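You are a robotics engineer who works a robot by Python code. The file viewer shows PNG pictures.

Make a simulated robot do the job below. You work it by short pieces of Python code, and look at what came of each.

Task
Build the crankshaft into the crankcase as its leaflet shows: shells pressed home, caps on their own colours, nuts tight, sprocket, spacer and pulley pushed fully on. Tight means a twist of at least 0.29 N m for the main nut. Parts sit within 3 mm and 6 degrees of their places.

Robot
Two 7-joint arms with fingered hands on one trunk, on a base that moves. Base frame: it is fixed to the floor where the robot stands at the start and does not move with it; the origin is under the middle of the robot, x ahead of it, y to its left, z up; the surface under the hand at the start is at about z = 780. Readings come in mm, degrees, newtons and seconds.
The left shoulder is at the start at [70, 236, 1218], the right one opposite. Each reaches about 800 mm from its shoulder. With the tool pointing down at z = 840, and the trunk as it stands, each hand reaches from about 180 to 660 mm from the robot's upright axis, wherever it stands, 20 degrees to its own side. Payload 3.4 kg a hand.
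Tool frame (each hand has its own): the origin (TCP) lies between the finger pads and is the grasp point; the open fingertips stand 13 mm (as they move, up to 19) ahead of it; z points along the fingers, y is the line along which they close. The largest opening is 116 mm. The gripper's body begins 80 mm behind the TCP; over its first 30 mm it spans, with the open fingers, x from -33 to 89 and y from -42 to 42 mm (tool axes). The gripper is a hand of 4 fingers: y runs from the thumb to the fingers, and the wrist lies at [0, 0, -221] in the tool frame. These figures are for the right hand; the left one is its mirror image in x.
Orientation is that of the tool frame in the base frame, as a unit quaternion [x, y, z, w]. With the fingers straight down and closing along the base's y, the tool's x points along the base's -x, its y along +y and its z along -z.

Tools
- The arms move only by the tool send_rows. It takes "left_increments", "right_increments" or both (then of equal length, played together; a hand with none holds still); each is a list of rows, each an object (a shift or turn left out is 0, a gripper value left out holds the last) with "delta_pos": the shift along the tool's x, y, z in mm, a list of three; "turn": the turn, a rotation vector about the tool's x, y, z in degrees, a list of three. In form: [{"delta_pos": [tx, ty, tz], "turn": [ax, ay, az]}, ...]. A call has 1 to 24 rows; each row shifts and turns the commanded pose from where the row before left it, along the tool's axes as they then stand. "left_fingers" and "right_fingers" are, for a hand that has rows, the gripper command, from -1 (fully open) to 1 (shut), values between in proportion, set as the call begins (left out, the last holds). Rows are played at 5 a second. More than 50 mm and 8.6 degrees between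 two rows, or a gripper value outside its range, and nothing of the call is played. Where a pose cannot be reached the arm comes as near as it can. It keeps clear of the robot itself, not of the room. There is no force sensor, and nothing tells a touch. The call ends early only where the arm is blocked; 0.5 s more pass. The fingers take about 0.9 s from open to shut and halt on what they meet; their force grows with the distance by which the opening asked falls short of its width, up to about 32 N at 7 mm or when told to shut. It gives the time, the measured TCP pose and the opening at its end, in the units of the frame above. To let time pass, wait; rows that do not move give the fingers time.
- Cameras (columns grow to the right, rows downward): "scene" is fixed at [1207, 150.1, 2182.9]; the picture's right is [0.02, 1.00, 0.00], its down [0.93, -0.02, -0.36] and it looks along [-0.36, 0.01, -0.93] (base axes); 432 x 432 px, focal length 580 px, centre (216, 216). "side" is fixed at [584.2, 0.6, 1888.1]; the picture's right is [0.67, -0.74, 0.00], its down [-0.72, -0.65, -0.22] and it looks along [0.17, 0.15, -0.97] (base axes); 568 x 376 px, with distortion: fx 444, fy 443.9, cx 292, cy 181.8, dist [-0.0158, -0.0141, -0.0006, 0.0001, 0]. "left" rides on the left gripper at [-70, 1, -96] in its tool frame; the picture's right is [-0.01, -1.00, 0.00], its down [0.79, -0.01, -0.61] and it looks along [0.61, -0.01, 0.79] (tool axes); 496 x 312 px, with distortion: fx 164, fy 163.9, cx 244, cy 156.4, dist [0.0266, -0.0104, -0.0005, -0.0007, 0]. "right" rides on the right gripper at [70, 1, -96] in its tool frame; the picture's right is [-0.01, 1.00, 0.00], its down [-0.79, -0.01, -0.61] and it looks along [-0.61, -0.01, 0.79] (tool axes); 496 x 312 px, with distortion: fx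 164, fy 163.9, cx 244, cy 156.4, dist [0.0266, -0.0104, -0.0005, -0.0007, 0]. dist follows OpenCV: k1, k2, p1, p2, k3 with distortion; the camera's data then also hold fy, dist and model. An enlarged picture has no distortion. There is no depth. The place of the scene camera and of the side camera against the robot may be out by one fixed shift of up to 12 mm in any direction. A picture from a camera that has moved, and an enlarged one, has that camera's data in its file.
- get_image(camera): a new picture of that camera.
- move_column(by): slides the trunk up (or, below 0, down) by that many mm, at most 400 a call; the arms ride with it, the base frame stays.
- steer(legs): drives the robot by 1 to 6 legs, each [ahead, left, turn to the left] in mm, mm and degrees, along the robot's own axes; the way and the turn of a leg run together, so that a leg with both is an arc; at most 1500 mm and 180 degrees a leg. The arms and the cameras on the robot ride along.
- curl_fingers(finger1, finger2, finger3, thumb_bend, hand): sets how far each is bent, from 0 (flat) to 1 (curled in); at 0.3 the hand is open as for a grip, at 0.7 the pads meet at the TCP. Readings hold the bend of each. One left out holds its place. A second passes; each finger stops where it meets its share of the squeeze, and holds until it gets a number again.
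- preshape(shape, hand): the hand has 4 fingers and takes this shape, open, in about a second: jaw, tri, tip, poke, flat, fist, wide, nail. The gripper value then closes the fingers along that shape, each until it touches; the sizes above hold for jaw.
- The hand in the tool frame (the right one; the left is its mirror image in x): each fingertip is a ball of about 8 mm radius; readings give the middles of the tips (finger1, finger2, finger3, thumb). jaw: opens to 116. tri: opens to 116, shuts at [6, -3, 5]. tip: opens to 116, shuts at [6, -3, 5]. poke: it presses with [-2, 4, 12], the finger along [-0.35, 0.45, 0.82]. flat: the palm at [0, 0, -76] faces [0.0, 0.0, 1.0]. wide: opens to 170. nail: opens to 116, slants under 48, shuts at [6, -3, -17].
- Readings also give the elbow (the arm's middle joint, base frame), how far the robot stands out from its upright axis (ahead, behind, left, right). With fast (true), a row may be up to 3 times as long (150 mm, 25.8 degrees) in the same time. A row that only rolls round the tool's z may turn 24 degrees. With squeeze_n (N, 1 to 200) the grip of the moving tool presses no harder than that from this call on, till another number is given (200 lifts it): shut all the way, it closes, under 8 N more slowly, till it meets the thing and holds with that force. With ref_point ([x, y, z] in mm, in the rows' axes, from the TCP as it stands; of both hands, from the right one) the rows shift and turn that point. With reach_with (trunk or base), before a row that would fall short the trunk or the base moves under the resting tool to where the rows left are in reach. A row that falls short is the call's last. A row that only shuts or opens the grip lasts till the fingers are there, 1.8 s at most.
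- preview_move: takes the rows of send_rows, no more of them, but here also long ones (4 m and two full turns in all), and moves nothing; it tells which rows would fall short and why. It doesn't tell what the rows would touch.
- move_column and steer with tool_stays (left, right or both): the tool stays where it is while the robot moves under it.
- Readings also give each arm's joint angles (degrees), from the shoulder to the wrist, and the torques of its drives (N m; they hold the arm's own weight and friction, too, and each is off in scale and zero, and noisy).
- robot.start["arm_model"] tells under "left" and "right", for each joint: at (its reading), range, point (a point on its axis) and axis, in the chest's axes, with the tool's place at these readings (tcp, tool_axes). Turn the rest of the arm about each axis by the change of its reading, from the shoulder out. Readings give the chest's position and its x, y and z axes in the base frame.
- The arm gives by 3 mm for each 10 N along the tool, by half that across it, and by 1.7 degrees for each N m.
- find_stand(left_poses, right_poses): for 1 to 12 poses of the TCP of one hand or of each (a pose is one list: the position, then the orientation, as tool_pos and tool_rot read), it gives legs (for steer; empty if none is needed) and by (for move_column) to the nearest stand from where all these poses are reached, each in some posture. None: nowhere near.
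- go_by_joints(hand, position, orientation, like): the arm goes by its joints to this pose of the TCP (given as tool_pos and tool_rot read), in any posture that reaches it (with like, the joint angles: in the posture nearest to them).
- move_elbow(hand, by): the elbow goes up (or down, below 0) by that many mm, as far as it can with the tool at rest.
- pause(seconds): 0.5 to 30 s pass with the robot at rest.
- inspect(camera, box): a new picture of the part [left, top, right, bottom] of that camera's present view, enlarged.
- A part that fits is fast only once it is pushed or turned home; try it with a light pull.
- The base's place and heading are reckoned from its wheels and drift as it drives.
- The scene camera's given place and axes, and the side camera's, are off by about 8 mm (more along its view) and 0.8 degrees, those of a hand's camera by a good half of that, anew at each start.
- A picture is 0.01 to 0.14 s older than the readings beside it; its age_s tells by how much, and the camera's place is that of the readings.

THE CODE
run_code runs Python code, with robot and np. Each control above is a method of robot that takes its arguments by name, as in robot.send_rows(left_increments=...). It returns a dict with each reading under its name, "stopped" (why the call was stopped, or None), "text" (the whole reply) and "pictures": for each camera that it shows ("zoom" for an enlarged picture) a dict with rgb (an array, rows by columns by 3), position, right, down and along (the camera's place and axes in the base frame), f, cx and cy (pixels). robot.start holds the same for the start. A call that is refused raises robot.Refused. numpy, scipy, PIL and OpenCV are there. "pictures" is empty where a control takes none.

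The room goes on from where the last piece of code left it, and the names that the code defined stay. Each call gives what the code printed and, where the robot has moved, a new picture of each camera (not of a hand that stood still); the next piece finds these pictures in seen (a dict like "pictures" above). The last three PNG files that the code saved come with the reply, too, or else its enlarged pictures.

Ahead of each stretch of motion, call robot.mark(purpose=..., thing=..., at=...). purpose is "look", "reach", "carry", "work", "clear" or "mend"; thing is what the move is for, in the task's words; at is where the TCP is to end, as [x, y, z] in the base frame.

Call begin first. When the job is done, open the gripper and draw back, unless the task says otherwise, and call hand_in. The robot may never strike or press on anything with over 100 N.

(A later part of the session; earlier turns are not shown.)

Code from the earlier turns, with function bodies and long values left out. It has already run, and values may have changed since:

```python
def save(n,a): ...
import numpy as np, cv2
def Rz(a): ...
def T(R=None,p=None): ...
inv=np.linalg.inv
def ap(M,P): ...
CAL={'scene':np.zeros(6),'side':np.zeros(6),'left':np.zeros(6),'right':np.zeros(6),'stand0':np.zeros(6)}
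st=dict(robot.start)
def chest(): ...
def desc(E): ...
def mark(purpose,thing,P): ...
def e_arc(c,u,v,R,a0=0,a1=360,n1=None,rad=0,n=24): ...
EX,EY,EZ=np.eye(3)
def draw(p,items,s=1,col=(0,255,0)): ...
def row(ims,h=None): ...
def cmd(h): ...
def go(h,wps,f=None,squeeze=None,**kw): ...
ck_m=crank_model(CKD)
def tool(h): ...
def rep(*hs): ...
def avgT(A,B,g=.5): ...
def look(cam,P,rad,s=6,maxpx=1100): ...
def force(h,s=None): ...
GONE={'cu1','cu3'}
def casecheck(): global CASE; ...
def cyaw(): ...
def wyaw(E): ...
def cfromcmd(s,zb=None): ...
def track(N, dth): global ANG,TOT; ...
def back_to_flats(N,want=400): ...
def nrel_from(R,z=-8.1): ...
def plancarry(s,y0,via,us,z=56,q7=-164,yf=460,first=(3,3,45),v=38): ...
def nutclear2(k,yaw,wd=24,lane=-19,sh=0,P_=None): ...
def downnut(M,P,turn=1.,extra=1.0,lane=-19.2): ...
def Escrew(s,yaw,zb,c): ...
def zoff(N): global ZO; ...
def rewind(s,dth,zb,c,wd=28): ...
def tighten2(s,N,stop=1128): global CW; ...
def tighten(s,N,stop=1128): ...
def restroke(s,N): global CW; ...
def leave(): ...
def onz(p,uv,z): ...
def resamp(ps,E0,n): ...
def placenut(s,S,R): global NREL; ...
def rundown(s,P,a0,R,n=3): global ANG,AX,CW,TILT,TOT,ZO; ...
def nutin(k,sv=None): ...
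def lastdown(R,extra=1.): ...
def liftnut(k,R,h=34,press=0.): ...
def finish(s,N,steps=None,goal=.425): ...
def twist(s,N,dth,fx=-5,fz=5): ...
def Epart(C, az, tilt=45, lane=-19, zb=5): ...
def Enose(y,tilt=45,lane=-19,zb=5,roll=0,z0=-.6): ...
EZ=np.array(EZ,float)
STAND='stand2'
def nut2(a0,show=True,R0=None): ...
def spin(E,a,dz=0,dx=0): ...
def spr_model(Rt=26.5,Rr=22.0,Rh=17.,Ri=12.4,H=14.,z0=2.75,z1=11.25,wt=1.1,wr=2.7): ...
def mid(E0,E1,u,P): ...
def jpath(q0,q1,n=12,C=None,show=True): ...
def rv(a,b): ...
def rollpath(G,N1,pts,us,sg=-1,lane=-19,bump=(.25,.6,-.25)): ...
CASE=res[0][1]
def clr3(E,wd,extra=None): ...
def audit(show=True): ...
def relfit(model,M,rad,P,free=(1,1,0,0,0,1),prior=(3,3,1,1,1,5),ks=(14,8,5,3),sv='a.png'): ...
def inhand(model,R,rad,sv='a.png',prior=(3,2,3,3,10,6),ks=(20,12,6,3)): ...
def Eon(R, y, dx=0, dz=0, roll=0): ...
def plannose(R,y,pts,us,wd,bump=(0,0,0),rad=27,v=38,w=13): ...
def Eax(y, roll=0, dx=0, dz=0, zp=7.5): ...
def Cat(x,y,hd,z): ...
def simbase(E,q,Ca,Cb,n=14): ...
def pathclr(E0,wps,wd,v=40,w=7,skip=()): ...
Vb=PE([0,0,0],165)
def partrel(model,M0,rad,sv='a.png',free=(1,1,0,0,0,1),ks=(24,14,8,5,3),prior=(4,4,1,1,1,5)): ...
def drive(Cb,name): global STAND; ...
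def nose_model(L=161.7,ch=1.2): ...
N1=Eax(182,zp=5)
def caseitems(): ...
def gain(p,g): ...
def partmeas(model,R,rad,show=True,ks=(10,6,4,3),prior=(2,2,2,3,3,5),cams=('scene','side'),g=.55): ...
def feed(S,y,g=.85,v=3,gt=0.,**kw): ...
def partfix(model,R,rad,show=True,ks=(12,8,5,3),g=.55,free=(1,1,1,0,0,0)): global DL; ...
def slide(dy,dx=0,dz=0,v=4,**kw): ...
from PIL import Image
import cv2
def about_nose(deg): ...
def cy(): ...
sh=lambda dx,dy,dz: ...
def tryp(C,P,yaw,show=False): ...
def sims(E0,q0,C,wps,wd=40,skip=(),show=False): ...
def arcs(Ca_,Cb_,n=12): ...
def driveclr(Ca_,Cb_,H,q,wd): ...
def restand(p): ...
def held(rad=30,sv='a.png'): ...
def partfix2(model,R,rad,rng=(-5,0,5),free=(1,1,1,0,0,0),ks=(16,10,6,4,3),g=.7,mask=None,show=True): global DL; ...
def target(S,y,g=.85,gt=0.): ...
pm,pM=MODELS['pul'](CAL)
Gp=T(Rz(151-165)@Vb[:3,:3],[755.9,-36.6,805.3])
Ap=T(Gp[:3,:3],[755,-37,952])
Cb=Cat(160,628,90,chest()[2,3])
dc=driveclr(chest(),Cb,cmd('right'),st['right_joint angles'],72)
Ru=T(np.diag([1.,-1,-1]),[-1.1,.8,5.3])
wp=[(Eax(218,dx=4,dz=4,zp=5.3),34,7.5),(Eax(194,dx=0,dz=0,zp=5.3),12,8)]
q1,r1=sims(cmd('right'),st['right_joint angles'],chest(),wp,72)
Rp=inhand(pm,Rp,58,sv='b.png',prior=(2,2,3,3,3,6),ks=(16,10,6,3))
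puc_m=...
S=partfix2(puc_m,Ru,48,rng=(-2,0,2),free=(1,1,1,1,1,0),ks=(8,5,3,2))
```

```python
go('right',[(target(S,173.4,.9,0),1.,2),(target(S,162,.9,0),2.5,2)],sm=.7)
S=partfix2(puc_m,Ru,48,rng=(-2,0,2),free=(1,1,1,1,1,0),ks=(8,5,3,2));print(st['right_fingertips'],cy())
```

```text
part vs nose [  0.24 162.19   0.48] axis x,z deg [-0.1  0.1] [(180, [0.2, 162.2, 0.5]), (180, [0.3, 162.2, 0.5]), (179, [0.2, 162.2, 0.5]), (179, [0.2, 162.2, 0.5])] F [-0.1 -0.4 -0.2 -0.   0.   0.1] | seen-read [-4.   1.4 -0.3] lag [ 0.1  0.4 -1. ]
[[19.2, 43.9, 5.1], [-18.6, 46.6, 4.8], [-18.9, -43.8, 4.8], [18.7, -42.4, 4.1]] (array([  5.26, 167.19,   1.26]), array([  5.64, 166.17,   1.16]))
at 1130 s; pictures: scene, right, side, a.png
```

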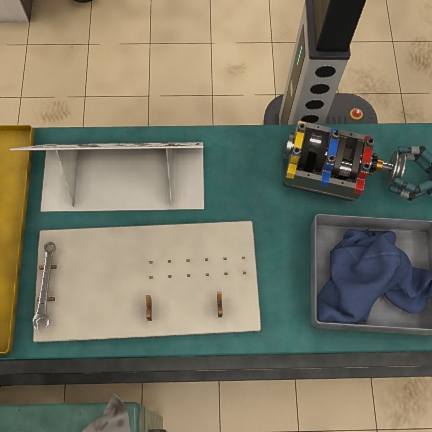

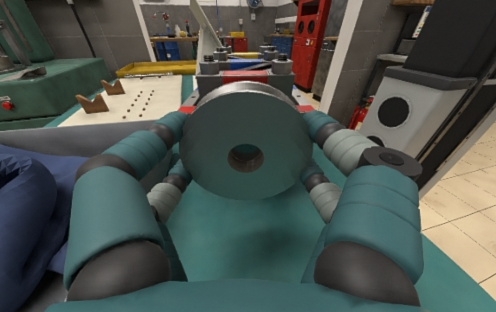

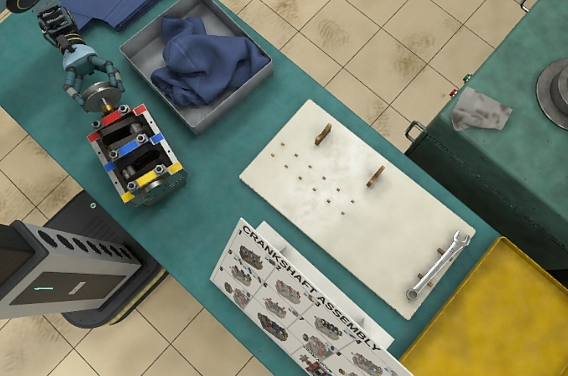

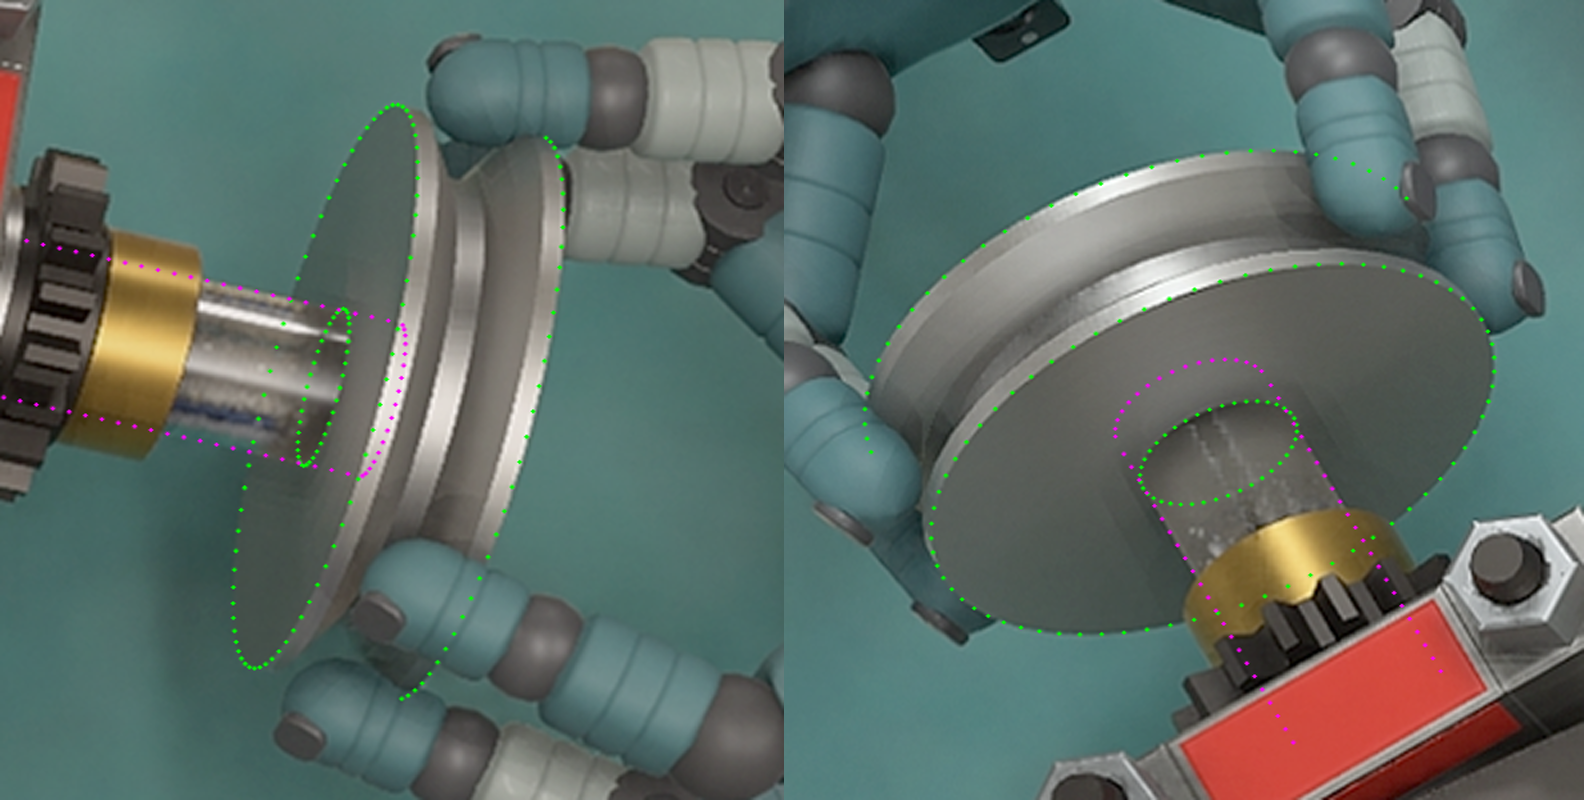

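```python
mark('work','pulley',Eax(138.5,zp=5.3)[:3,3])
c0=cmd('right');go('right',[(sh(0,-19,0)@c0,4,3),(sh(0,-26,0)@c0,2,3)],sm=.7)
S=partfix2(puc_m,Ru,48,rng=(-2,0,2),free=(1,1,1,1,1,0),ks=(8,5,3,2));print(st['right_fingertips'],cy());casecheck()
V6=gain(look('scene',ap(CASE,[0,128,0]),42),.6);save('b.png',row([draw(V6,[],2)],800))
```

```text
part vs nose [  0.15 137.69  -0.56] axis x,z deg [ 0.1 -0.1] [(163, [0.1, 137.7, -0.6]), (162, [0.1, 137.7, -0.6]), (161, [0.1, 137.7, -0.6]), (161, [0.1, 137.7, -0.6])] F [-4.5 -0.7  1.  -0.1  0.1  0.1] | seen-read [-2.6  2.2 -1.2] lag [-0.   1.5 -1.3]
[[19.2, 43.9, 5.1], [-18.6, 46.6, 4.8], [-18.9, -43.8, 4.8], [18.7, -42.4, 4.1]] (array([  4.12, 141.5 ,   1.12]), array([  5.64, 140.17,   1.16]))
case moved [ 0.04  0.06 -0.01]
at 1132 s; pictures: scene, right, side, a.png, b.png
```

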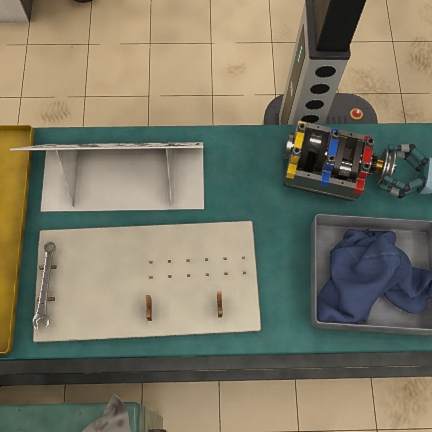

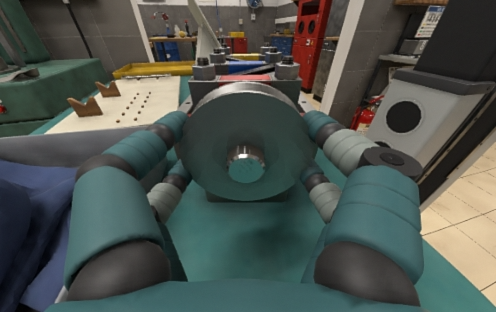

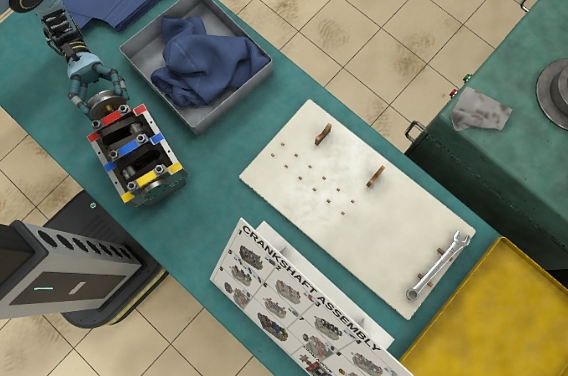

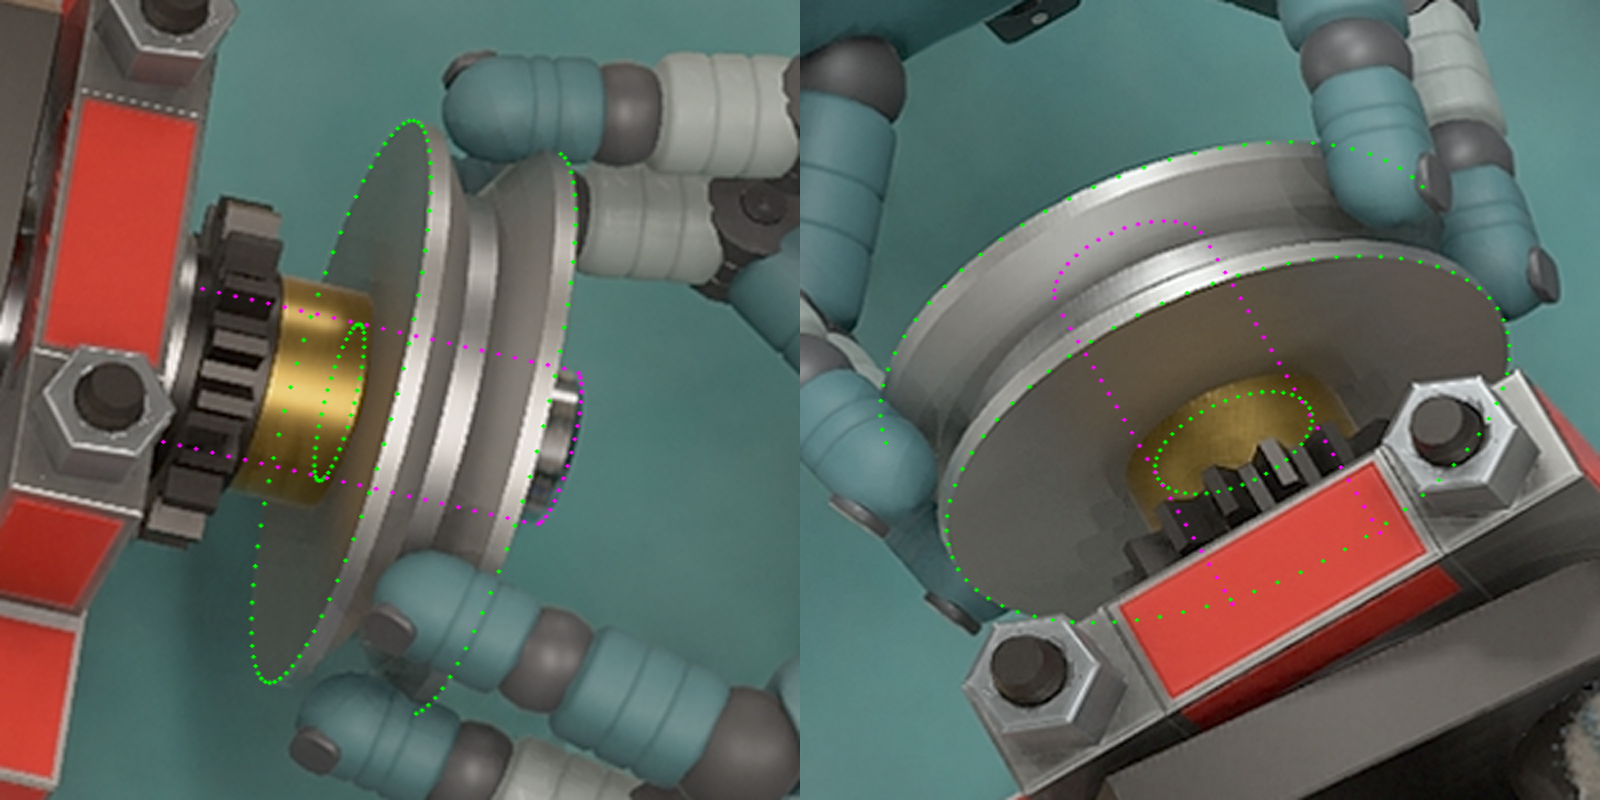

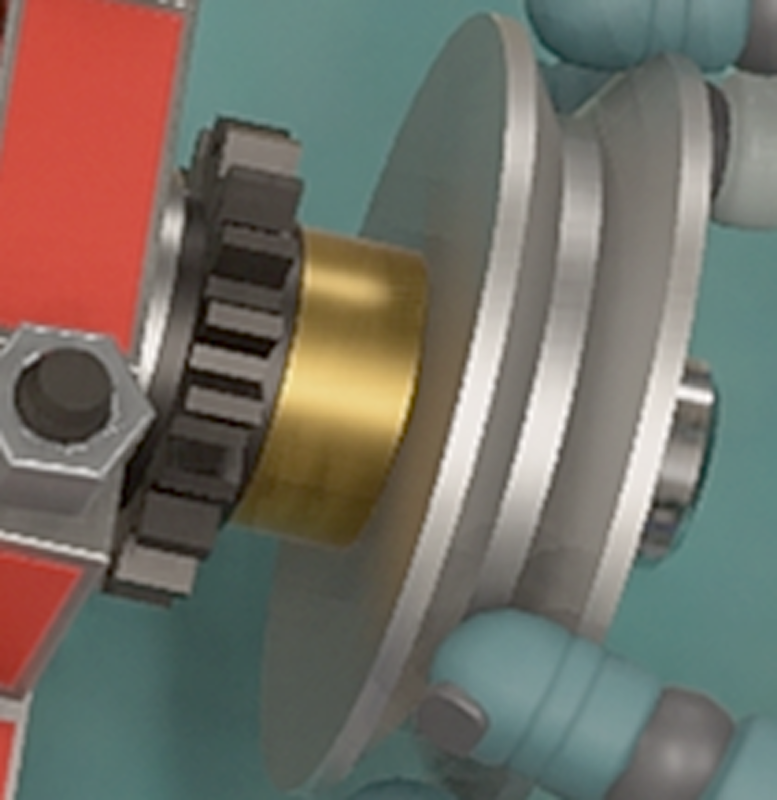

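```python
slide(-9.5,v=2)
S=partfix2(puc_m,Ru,48,rng=(-2,0,2),free=(1,1,1,1,1,0),ks=(8,5,3,2),show=False);print(st['right_fingertips'],cy());K=audit(False)
V7=gain(look('scene',ap(CASE,[0,128,0]),42),.6);save('b.png',row([draw(V6,[],2),draw(V7,[],2)],800))
```

```text
part vs nose [  0.13 136.55  -0.35] axis x,z deg [0.  0.1] [(159, [0.1, 136.5, -0.4]), (158, [0.1, 136.6, -0.4]), (158, [0.1, 136.5, -0.3]), (157, [0.1, 136.6, -0.3])] F [-3.3 -1.3 17.3  0.   0.3 -0. ] | seen-read [-3.2  1.8 -2.1] lag [  1.2   1.  -10.3]
[[19.2, 43.9, 5.1], [-18.6, 46.6, 4.8], [-18.9, -43.8, 4.8], [18.9, -41.3, 3.1]] (array([  4.59, 140.94,   2.31]), array([  5.59, 130.61,   1.16]))
case moved [-0.01 -0.01 -0.  ]
crank [ 0.   -2.4  -0.6   0.    0.01 -0.  ]
cap y [-0.47  0.2  -0.65 -0.67]; cap b [-0.45 -0.25 -0.53 -0.01]; cap r [ 0.51 -0.85 -0.14  0.  ]; 
b+ z 35.4 turned -6.9; b- z 35.7 turned 0.2; y- z 35.6 turned 1.5; y+ z 35.3 turned 1.1; r- z 35.8 turned 1.2; r+ z 35.5 turned 1.2; [545.9 475.  900.1] -15.0
at 1134 s; pictures: scene, right, side, b.png
```

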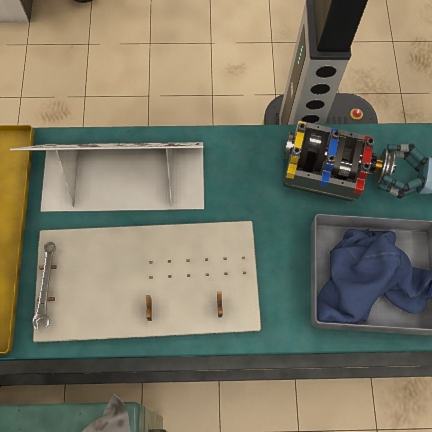

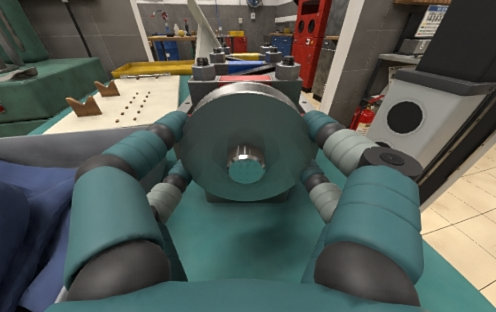

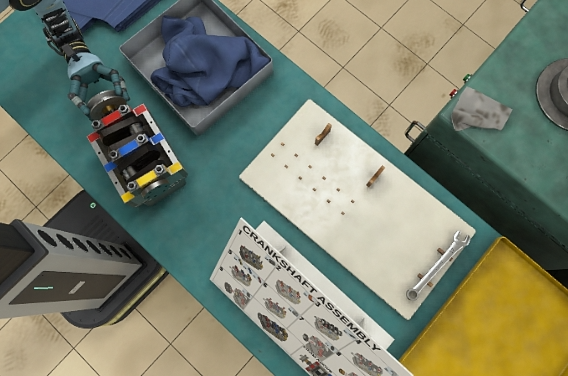

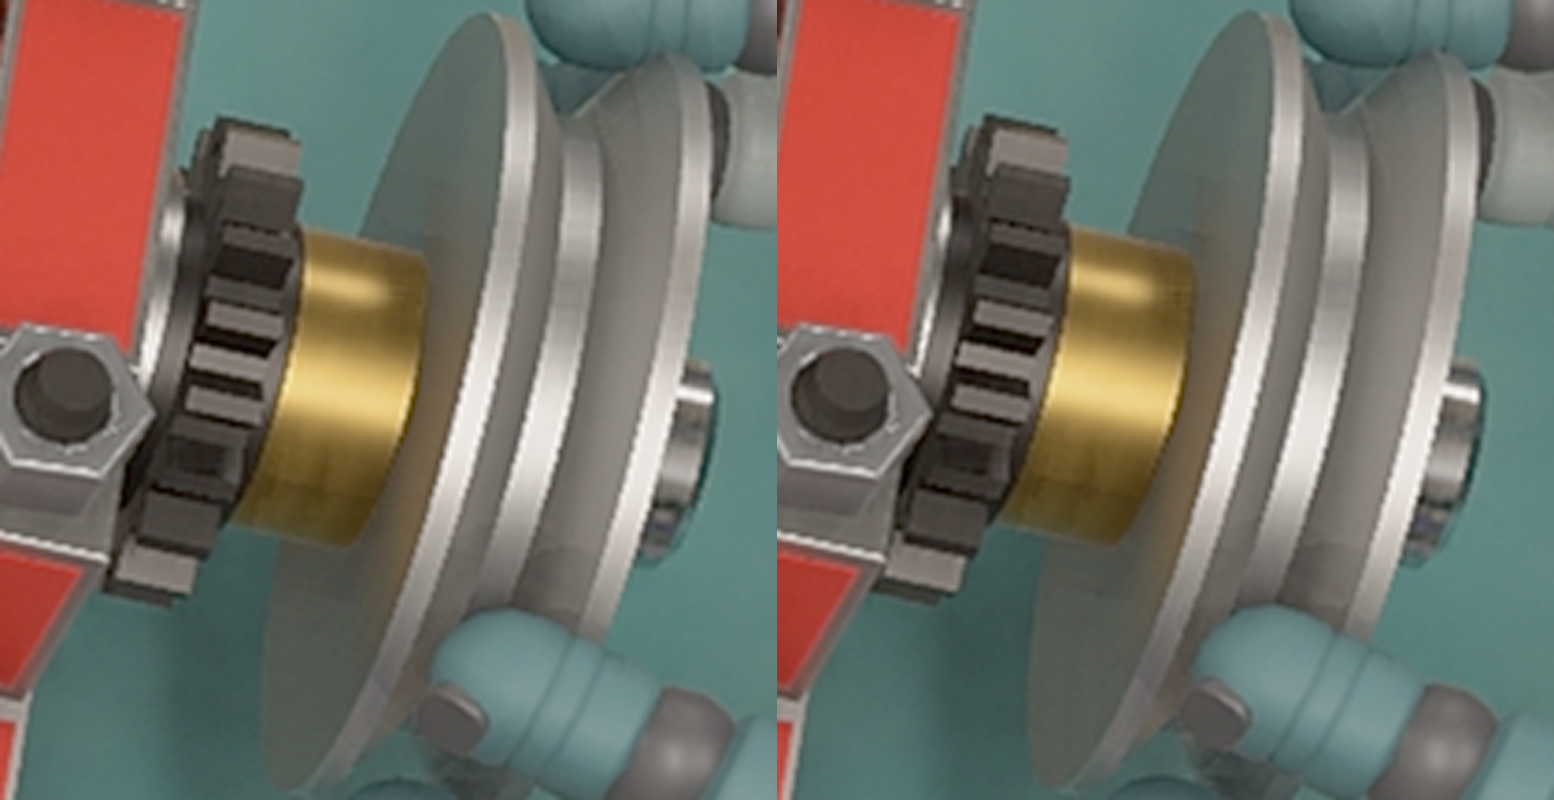

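```python
slide(12.2,v=2.6)
S=partfix2(puc_m,Ru,48,rng=(-2,0,2),free=(1,1,1,1,1,0),ks=(8,5,3,2),show=False);print(st['right_fingertips'],cy());K=audit(False)
V8=gain(look('scene',ap(CASE,[0,128,0]),42),.6);save('b.png',row([draw(V7,[],2),draw(V8,[],2)],800))
```

```text
part vs nose [  0.43 138.78  -0.38] axis x,z deg [-0.1 -0.1] [(172, [0.4, 138.8, -0.4]), (171, [0.4, 138.8, -0.4]), (171, [0.4, 138.8, -0.4]), (171, [0.4, 138.8, -0.4])] F [-3.  -0.3 -3.8  0.1  0.4 -0. ] | seen-read [-2.1  0.7 -1.3] lag [ 0.2  2.1 -1.1]
[[19.2, 43.9, 5.1], [-18.6, 46.6, 4.8], [-18.9, -43.8, 4.8], [18.9, -41.3, 3.1]] (array([  3.53, 143.91,   1.39]), array([  5.59, 142.82,   1.16]))
case moved [ 0.   -0.01 -0.  ]
crank [ 0.   -2.55 -0.6   0.   -0.01 -0.  ]
cap y [-0.51  0.15 -0.71 -0.55]; cap b [-0.45 -0.25 -0.53  0.01]; cap r [ 0.49 -0.83 -0.18 -0.01]; 
b+ z 35.5 turned -6.8; b- z 35.7 turned 0.1; y- z 35.7 turned 1.6; y+ z 35.3 turned 1.4; r- z 35.8 turned 1.6; r+ z 35.5 turned 1.2; [545.9 474.9 900.1] -15.0
at 1136 s; pictures: scene, right, side, b.png
```

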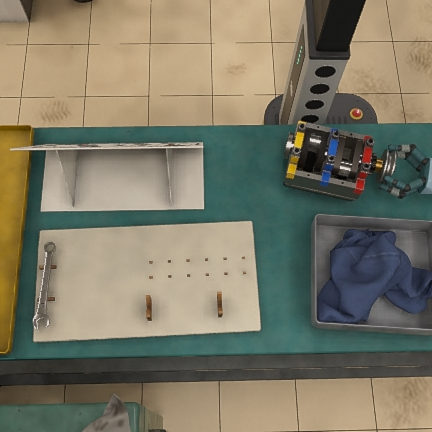

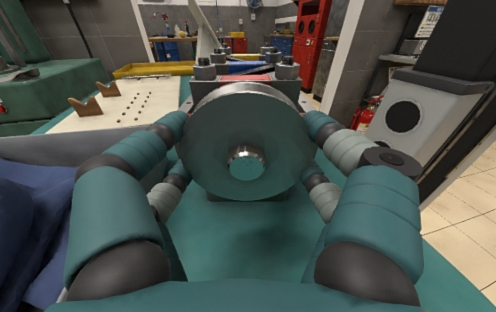

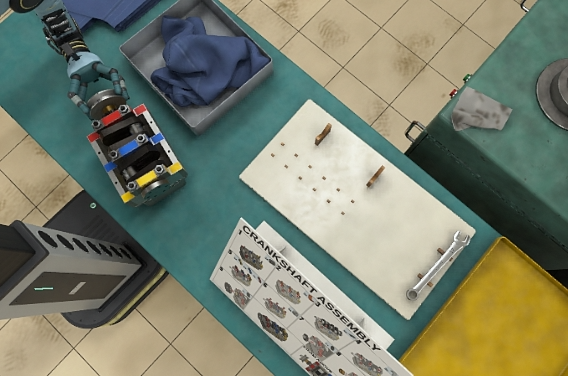

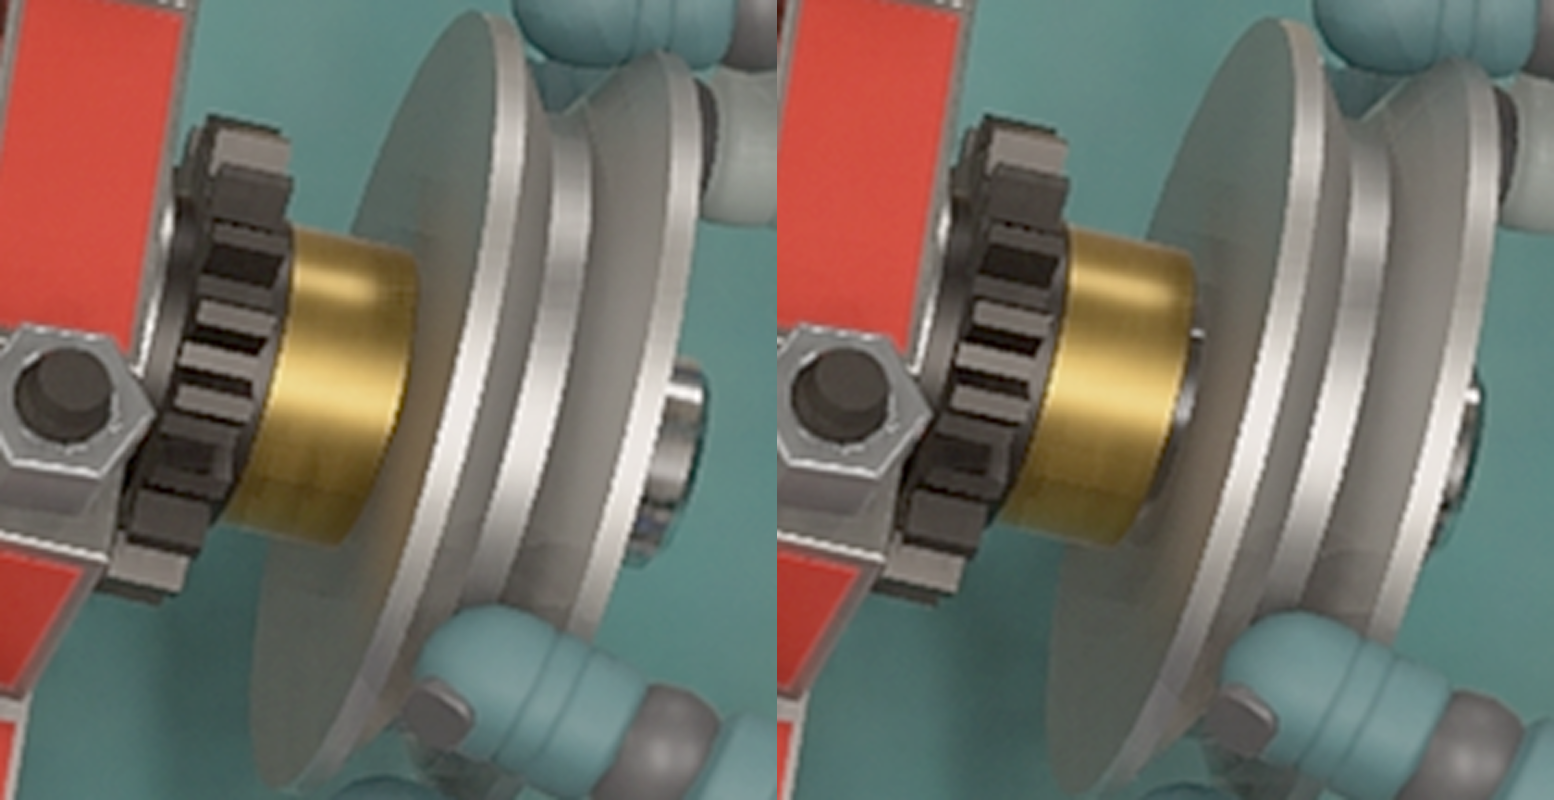

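```python
slide(-4.0,v=1.5)
S=partfix2(puc_m,Ru,48,rng=(-2,0,2),free=(1,1,1,1,1,0),ks=(8,5,3,2),show=False);print(cy())
V8=gain(look('scene',ap(CASE,[0,128,0]),42),.6);save('b.png',row([draw(V7,[],2),draw(V8,[],2)],700))
P_=ck_m[ck_m[:,1]<-95];print('flange y',np.unique(P_[:,1].round(1)),'R',np.hypot(P_[:,0],P_[:,2]).max())
E0=cmd('right');q0=np.array(st['right_joint angles']);Cn=chest()
def Ev(y,z,x=0): return T(Rz(-15.0+15)@Vb[:3,:3],ap(CASE,[x,y,z]))
wq=[(sh(0,22,45)@E0,22,8),(T(avgT(Vb,N1,.45)[:3,:3],ap(CASE,[15,120,115])),35,8),(Ev(-40,110,10),40,8),(Ev(-150,85),35,8),(Ev(-150,14),20,8)]
q1,r1=sims(E0,q0,Cn,wq,40,(),show=True);print(r1)
fx=[look(c,ap(CASE,[0,-100,0]),60) for c in('scene','side')];save('a.png',row([draw(gain(v,.7),[(ck_m,K)],2) for v in fx],800))
```

```text
part vs nose [  0.61 136.47   0.29] axis x,z deg [0. 0.] [(154, [0.6, 136.5, 0.3]), (154, [0.6, 136.5, 0.3]), (154, [0.6, 136.5, 0.3]), (154, [0.6, 136.5, 0.3])] F [ 0.6 -1.7  0.2 -0.  -0.2  0. ] | seen-read [-3.1  1.8 -1.8] lag [ 1.4  0.7 -2. ]
(array([  4.93, 140.87,   2.55]), array([  5.58, 138.84,   1.16]))
flange y [-108.2  -97.5] R 33.00534032381411
[588. 610. 906.] [  29   65 -102   70  -70  106   99] [ 638.  730. 1196.] 529 ('nose', 5.3)
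[589. 616. 920.] [  30   68 -102   73  -70  107  100] [ 644.  728. 1207.] 536 ('nose', 2.2)
[592. 624. 938.] [  32   72 -101   78  -70  108  102] [ 653.  723. 1224.] 543 ('nose', 9.3)
[593. 624. 953.] [  34   78 -100   87  -72  106  104] [ 663.  710. 1250.] 543 ('nose', 19.7)
[592. 618. 964.] [ 35  86 -99  97 -74 101 107] [ 672.  689. 1283.] 536 ('nose', 28.6)
[592. 612. 975.] [ 36  95 -98 107 -77  95 108] [ 675.  665. 1317.] 526 ('nose', 38.2)
[592. 605. 985.] [ 37 104 -97 116 -80  89 108] [ 671.  640. 1351.] 515 ('case', 40.2)
[592. 599. 996.] [ 38 113 -97 124 -84  83 107] [ 661.  613. 1385.] 503 ('case', 41.8)
[ 591.  591. 1007.] [ 38 123 -98 131 -87  77 105] [ 642.  586. 1419.] 490 ('case', 45.4)
[ 588.  576. 1013.] [  38  134 -102  137  -92   68  102] [ 614.  559. 1451.] 467 ('case', 42.9)
[ 580.  551. 1014.] [  38  144 -110  142  -98   57   96] [ 576.  534. 1480.] 434 ('case', 38.4)
[ 572.  521. 1013.] [  19  145 -115  143  -98   28   91] [ 574.  589. 1518.] 396 ('case', 39.3)
[ 563.  492. 1012.] [  16  147 -128  143 -113    9   95] [ 566.  595. 1527.] 358 ('case', 40.6)
[ 554.  462. 1011.] [  19  147 -142  138 -114   -6   85] [ 561.  577. 1523.] 320 ('case', 42.3)
[ 544.  433. 1008.] [   1  117 -147  131  -91  -46   70] [ 649.  641. 1434.] 285 ('case', 41.6)
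[ 533.  402. 1002.] [ -10   97 -147  124  -82  -67   69] [ 673.  645. 1344.] 255 ('case', 36.5)
[522. 371. 995.] [ -16   83 -147  118  -76  -79   70] [ 668.  630. 1283.] 227 ('case', 29.1)
[512. 344. 986.] [ -21   73 -146  112  -71  -85   72] [ 655.  611. 1243.] 204 ('case', 27.0)
[508. 331. 971.] [ -22   68 -145  109  -67  -86   73] [ 646.  601. 1224.] 191 ('case', 28.3)
[507. 330. 952.] [ -22   67 -143  106  -65  -84   74] [ 642.  600. 1216.] 186 ('case', 17.0)
[507. 330. 933.] [ -21   65 -142  104  -64  -82   74] [ 638.  600. 1208.] 183 ('case', 12.5)
[507. 330. 919.] [ -20   64 -141  103  -62  -81   75] [ 635.  600. 1203.] 181 ('case', 12.3)
[507. 330. 914.] [ -20   64 -141  102  -62  -80   75] [ 634.  599. 1201.] 180 ('case', 12.3)
(23, 'leaf', 180, 'err', 5.0, [44, 0, 0, 1, 50, 7, 64], 39, [-20, 64, -141, 102, -62, -80, 75], (9.3, 'nose'))
at 1137 s; pictures: scene, right, side, b.png, a.png
```

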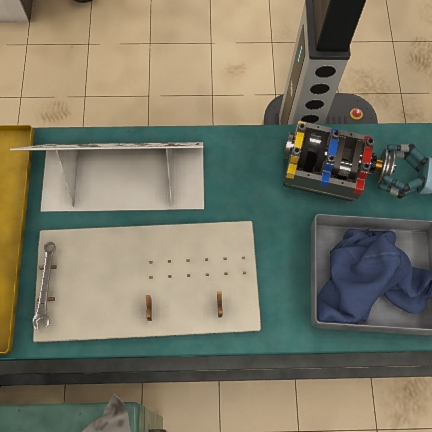

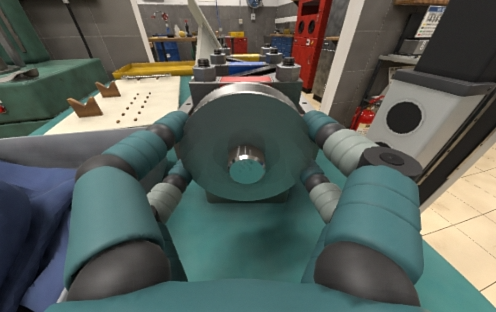

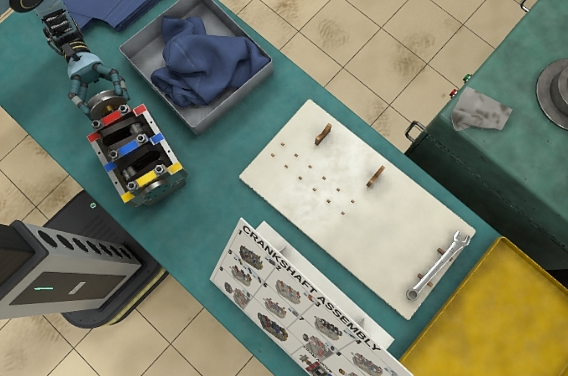

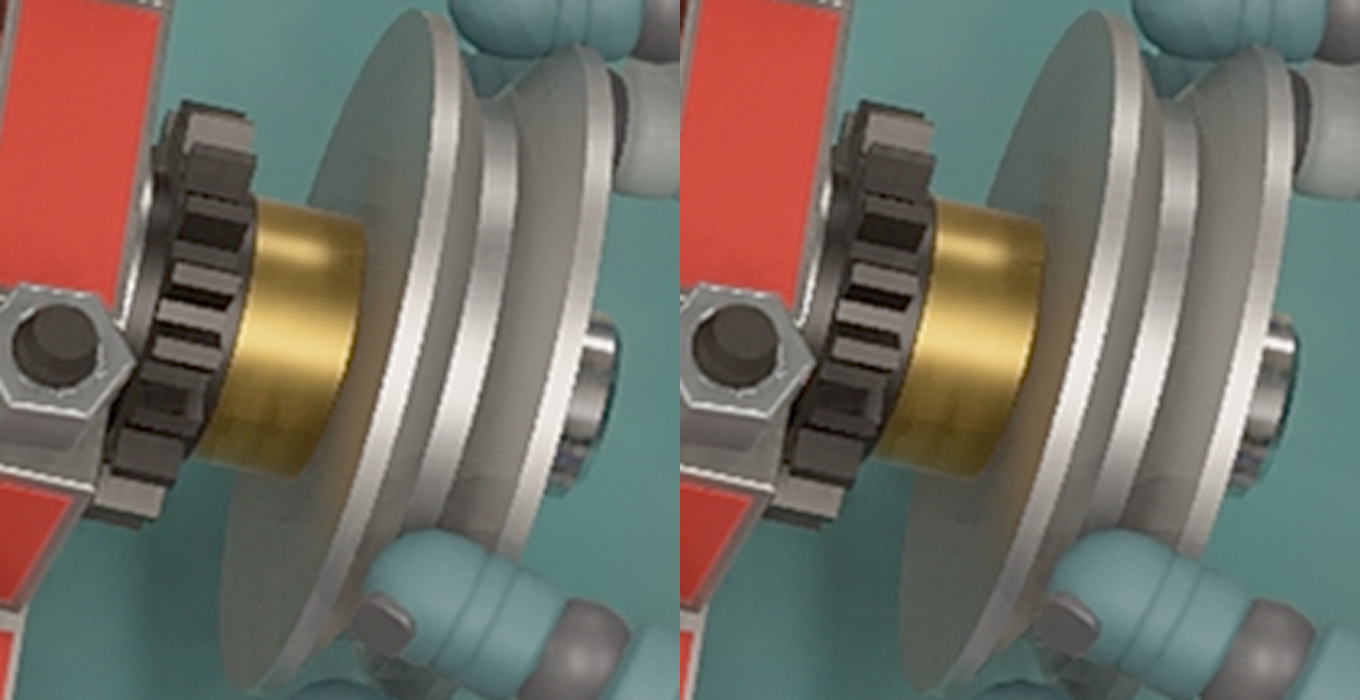

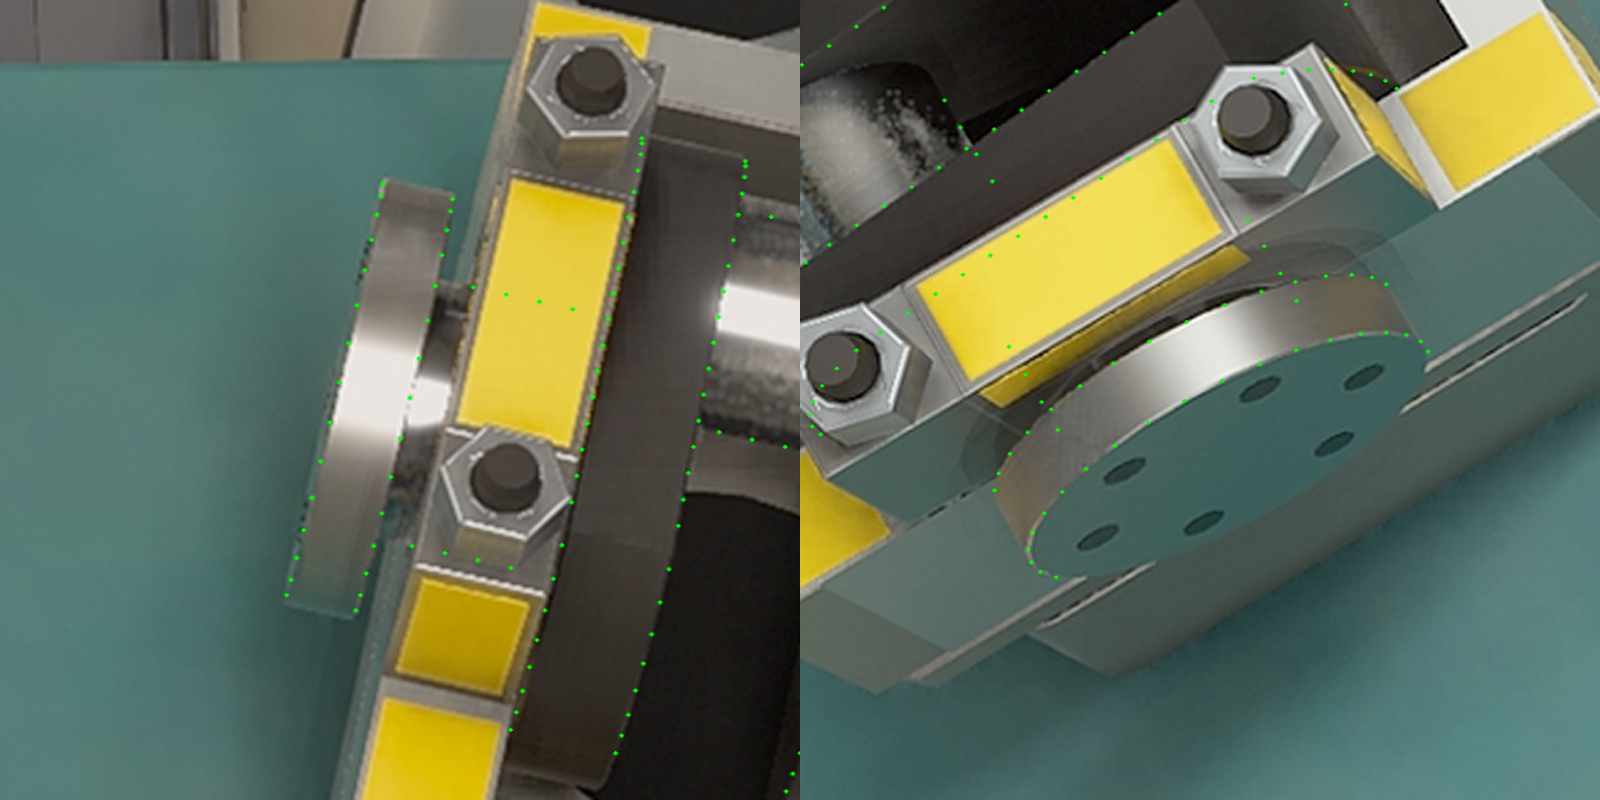

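```python
print(st['trunk travel left (down, up)'],desc(Cn))
def VW(x,y,z,yaw=165): return T(Rz(yaw-165)@Vb[:3,:3],[x,y,z])
E1=sh(0,26,0)@E0
wq=[(E1,18,8),(T(avgT(Vb,N1,.4)[:3,:3],[690,680,965]),35,8),(VW(735,540,965),40,8),(VW(690,390,965),40,8),(VW(590,315,960),40,8),(Ev(-152,45),30,8),(Ev(-152,14),20,8)]
q1,r1=sims(E0,q0,Cn,wq,40,(),show=True);print(r1)
for (x,y,hd) in((160,60,75),(160,120,62),(160,200,45),(100,150,62),(120,100,75),(100,200,62)):
    C=Cat(x,y,hd,Cn[2,3]);G=Ev(-152,14);A=Ev(-152,95);Hc=Cn@inv(C)@A
    q1,r1=sims(E0,q0,Cn,[(E1,18,8),(Hc,40,8)],104,('nose',));q2,r2=sims(A,q1,C,[(G,25,7)],30)
    dc=driveclr(Cn,C,Hc,q1,30);print(x,y,hd,Hc[:3,3].round(),r1,'\n    ',r2,min(o[1][::-1] for o in dc),min(o[2] for o in dc))
```

```text
[-831.0, 109.0] [ 161.07  618.87 1323.21] yaw 121.5 tilt 179.9 az 60
[588. 612. 901.] [  29   64 -102   68  -70  106   98] [ 635.  732. 1191.] 531 ('nose', 8.0)
[592. 623. 902.] [  30   63 -102   67  -70  107   98] [ 634.  736. 1191.] 542 ('nose', 7.0)
[601. 635. 906.] [  32   66 -101   70  -71  106   98] [ 642.  734. 1205.] 554 ('nose', 1.1)
[614. 643. 915.] [ 34  74 -99  77 -74 102  99] [ 656.  722. 1234.] 561 ('nose', 7.4)
[628. 650. 924.] [ 36  81 -98  85 -76  98 100] [ 667.  705. 1264.] 565 ('nose', 20.0)
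[642. 656. 933.] [ 38  88 -96  91 -78  94 100] [ 673.  686. 1292.] 569 ('nose', 33.9)
[656. 663. 942.] [ 39  95 -95  96 -80  89  99] [ 675.  667. 1318.] 572 ('nose', 50.7)
[669. 670. 951.] [ 41 102 -94 101 -81  84  97] [ 673.  646. 1343.] 574 ('nose', 65.8)
[683. 674. 960.] [ 42 108 -94 105 -82  78  95] [ 667.  625. 1366.] 568 ('nose', 79.5)
[695. 662. 964.] [ 43 116 -96 110 -83  70  91] [ 655.  600. 1391.] 554 ('nose', 85.1)
[705. 635. 965.] [  44  125 -102  113  -84   59   86] [ 637.  571. 1415.] 520 ('case', 81.3)
[714. 605. 965.] [  46  133 -109  114  -83   48   77] [ 615.  542. 1430.] 483 ('case', 65.5)
[724. 574. 965.] [  51  140 -117  113  -79   41   64] [ 589.  510. 1434.] 446 ('case', 62.0)
[729. 543. 965.] [  54  146 -123  110  -71   35   48] [ 567.  488. 1434.] 408 ('case', 66.7)
[725. 508. 965.] [  50  146 -129  107  -53   28   29] [ 566.  494. 1446.] 371 ('case', 70.7)
[714. 471. 965.] [  49  146 -134  104  -40   26   13] [ 563.  495. 1450.] 332 ('case', 69.8)
[703. 434. 965.] [  49  146 -140  101  -28   26   -2] [ 561.  492. 1449.] 293 ('case', 68.8)
[688. 399. 965.] [  49  146 -146   98  -16   26  -17] [ 558.  489. 1447.] 256 ('case', 63.9)
[664. 371. 964.] [  47  146 -146   99  -19   26  -14] [ 559.  494. 1455.] 222 ('case', 49.4)
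[634. 348. 962.] [  43  146 -146  103  -21   24  -11] [ 559.  503. 1465.] 192 ('case', 28.2)
[603. 327. 960.] [  40  146 -146  107  -24   22   -9] [ 559.  511. 1475.] 169 ('case', 14.5)
[574. 319. 957.] [  37  146 -146  112  -26   19   -6] [ 560.  520. 1483.] 162 ('case', 14.1)
[545. 322. 952.] [  34  146 -146  117  -29   16   -3] [ 560.  527. 1490.] 168 ('case', 14.9)
[520. 326. 945.] [  33  146 -146  122  -35   13    3] [ 560.  532. 1494.] 177 ('case', 14.4)
[508. 328. 932.] [  34  146 -146  123  -46   12   15] [ 560.  529. 1491.] 180 ('case', 14.4)
[507. 328. 919.] [  36  146 -146  123  -55   13   24] [ 560.  522. 1485.] 179 ('case', 14.3)
[507. 328. 914.] [  37  146 -146  122  -58   14   26] [ 560.  519. 1483.] 178 ('case', 14.3)
(27, 'leaf', 162, 'err', 126.4, [95, 1, 1, 21, 80, 8, 72], 19, [37, 146, -146, 122, -58, 14, 26], (1.1, 'nose'))
160 60 75 [439. 957. 994.] (15, 'leaf', 531, 'err', 0.0, [95, 67, 45, 15, 56, 8, 27], 9, [59, 75, -80, 129, -108, 80, 145], (58.8, 'bin')) 
     (6, 'leaf', 155, 'err', 0.0, [111, 73, 61, 16, 46, 35, 27], 2, [52, 69, -86, 120, -118, 71, 145], (19.6, 'case')) (28.9, 'case') 194
160 120 62 [382. 957. 994.] (16, 'leaf', 531, 'err', 0.0, [94, 71, 45, 15, 53, 8, 30], 9, [61, 64, -81, 129, -111, 84, 142], (58.7, 'bin')) 
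     (6, 'leaf', 143, 'err', 0.0, [110, 83, 60, 15, 43, 31, 30], 2, [53, 60, -87, 120, -121, 75, 141], (19.6, 'case')) (29.0, 'case') 193
160 200 45 [328. 948. 994.] (16, 'leaf', 531, 'err', 0.0, [95, 75, 45, 15, 51, 8, 37], 10, [61, 54, -83, 129, -113, 88, 135], (61.8, 'bin')) 
     (6, 'leaf', 133, 'err', 0.0, [109, 73, 58, 15, 41, 27, 37], 2, [54, 50, -89, 120, -123, 79, 133], (19.6, 'case')) (29.0, 'case') 183
100 150 62 [449. 956. 994.] (16, 'leaf', 531, 'err', 0.0, [94, 67, 45, 16, 56, 8, 42], 8, [59, 76, -80, 128, -108, 79, 130], (56.4, 'bin')) 
     (6, 'leaf', 158, 'err', 0.0, [111, 71, 61, 16, 47, 36, 42], 2, [52, 71, -86, 120, -117, 70, 130], (19.6, 'case')) (28.9, 'case') 194
120 100 75 [487. 927. 994.] (15, 'leaf', 531, 'err', 0.0, [95, 59, 45, 11, 57, 8, 35], 9, [57, 87, -80, 133, -107, 74, 137], (56.6, 'bin')) 
     (6, 'leaf', 168, 'err', 0.0, [113, 60, 60, 12, 47, 41, 33], 2, [50, 80, -87, 123, -117, 65, 139], (19.6, 'case')) (28.9, 'case') 194
100 200 62 [471. 911. 994.] (16, 'leaf', 531, 'err', 0.0, [94, 59, 45, 7, 55, 8, 44], 8, [57, 88, -81, 137, -109, 75, 128], (55.6, 'bin')) 
     (6, 'leaf', 169, 'err', 0.0, [114, 60, 59, 8, 44, 41, 41], 3, [49, 80, -88, 127, -120, 65, 131], (19.6, 'case')) (28.9, 'case') 194
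at 1137 s; pictures: none, as the robot has not moved
```

```python
Cn=chest();E0=cmd('right');E1=sh(0,34,4)@E0
G=Ev(-148,14);A=Ev(-148,104)
for (x,y,hd) in((0,300,72),(30,260,75),(0,260,80),(20,330,65)):
    C=Cat(x,y,hd,Cn[2,3]);Hc=Cn@inv(C)@A
    q1,r1=sims(E0,q0,Cn,[(E1,18,8),(Hc,40,8)],104,('nose',));q2,r2=sims(A,q1,C,[(G,25,7)],24)
    dc=driveclr(Cn,C,Hc,q1,24);print(x,y,hd,desc(Hc),r1,'\n    ',r2,min(o[1][::-1] for o in dc),min(o[2] for o in dc))
r=robot.get_image(camera='left');Image.fromarray(cv2.resize(r['pictures']['left']['rgb'],None,fx=2,fy=2,interpolation=cv2.INTER_CUBIC)).save('a.png');print(desc(tool('left')))
```

```text
0 300 72 [ 640.49  787.56 1003.44] yaw 180.8 tilt 0.1 az -120 (16, 'leaf', 530, 'err', 0.0, [95, 18, 45, 11, 69, 7, 69], 8, [55, 129, -92, 133, -95, 53, 92], (49.6, 'bin')) 
     (6, 'leaf', 182, 'err', 0.0, [116, 19, 42, 11, 56, 63, 70], 3, [52, 114, -105, 123, -108, 41, 102], (18.5, 'case')) (37.8, 'case') 199
30 260 75 [ 610.56  794.57 1003.46] yaw 177.8 tilt 0.1 az -120 (16, 'leaf', 531, 'err', 0.0, [95, 20, 45, 6, 65, 7, 65], 9, [54, 127, -91, 138, -99, 54, 103], (50.1, 'bin')) 
     (6, 'leaf', 182, 'err', 0.0, [116, 20, 44, 6, 50, 62, 57], 4, [51, 112, -103, 128, -114, 43, 115], (18.5, 'case')) (37.8, 'case') 199
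0 260 80 [ 653.92  758.78 1003.47] yaw 172.8 tilt 0.1 az -120 (16, 'leaf', 528, 'err', 0.0, [95, 13, 45, 11, 71, 7, 68], 8, [54, 134, -95, 133, -93, 50, 94], (49.3, 'bin')) 
     (6, 'leaf', 182, 'err', 0.0, [117, 14, 39, 12, 58, 66, 67], 4, [53, 118, -108, 123, -106, 38, 105], (18.5, 'case')) (37.9, 'case') 199
20 330 65 [ 609.5   809.35 1003.44] yaw 187.8 tilt 0.1 az -120 (16, 'leaf', 531, 'err', 0.0, [95, 23, 45, 7, 66, 7, 68], 9, [55, 124, -90, 137, -98, 56, 95], (50.2, 'bin')) 
     (6, 'leaf', 182, 'err', 0.0, [115, 23, 45, 8, 51, 60, 67], 3, [51, 110, -102, 127, -113, 44, 105], (18.5, 'case')) (37.8, 'case') 199
[-104.43 1007.3  1197.38] yaw 177.8 tilt 0.1 az -88
at 1137 s; pictures: a.png
```

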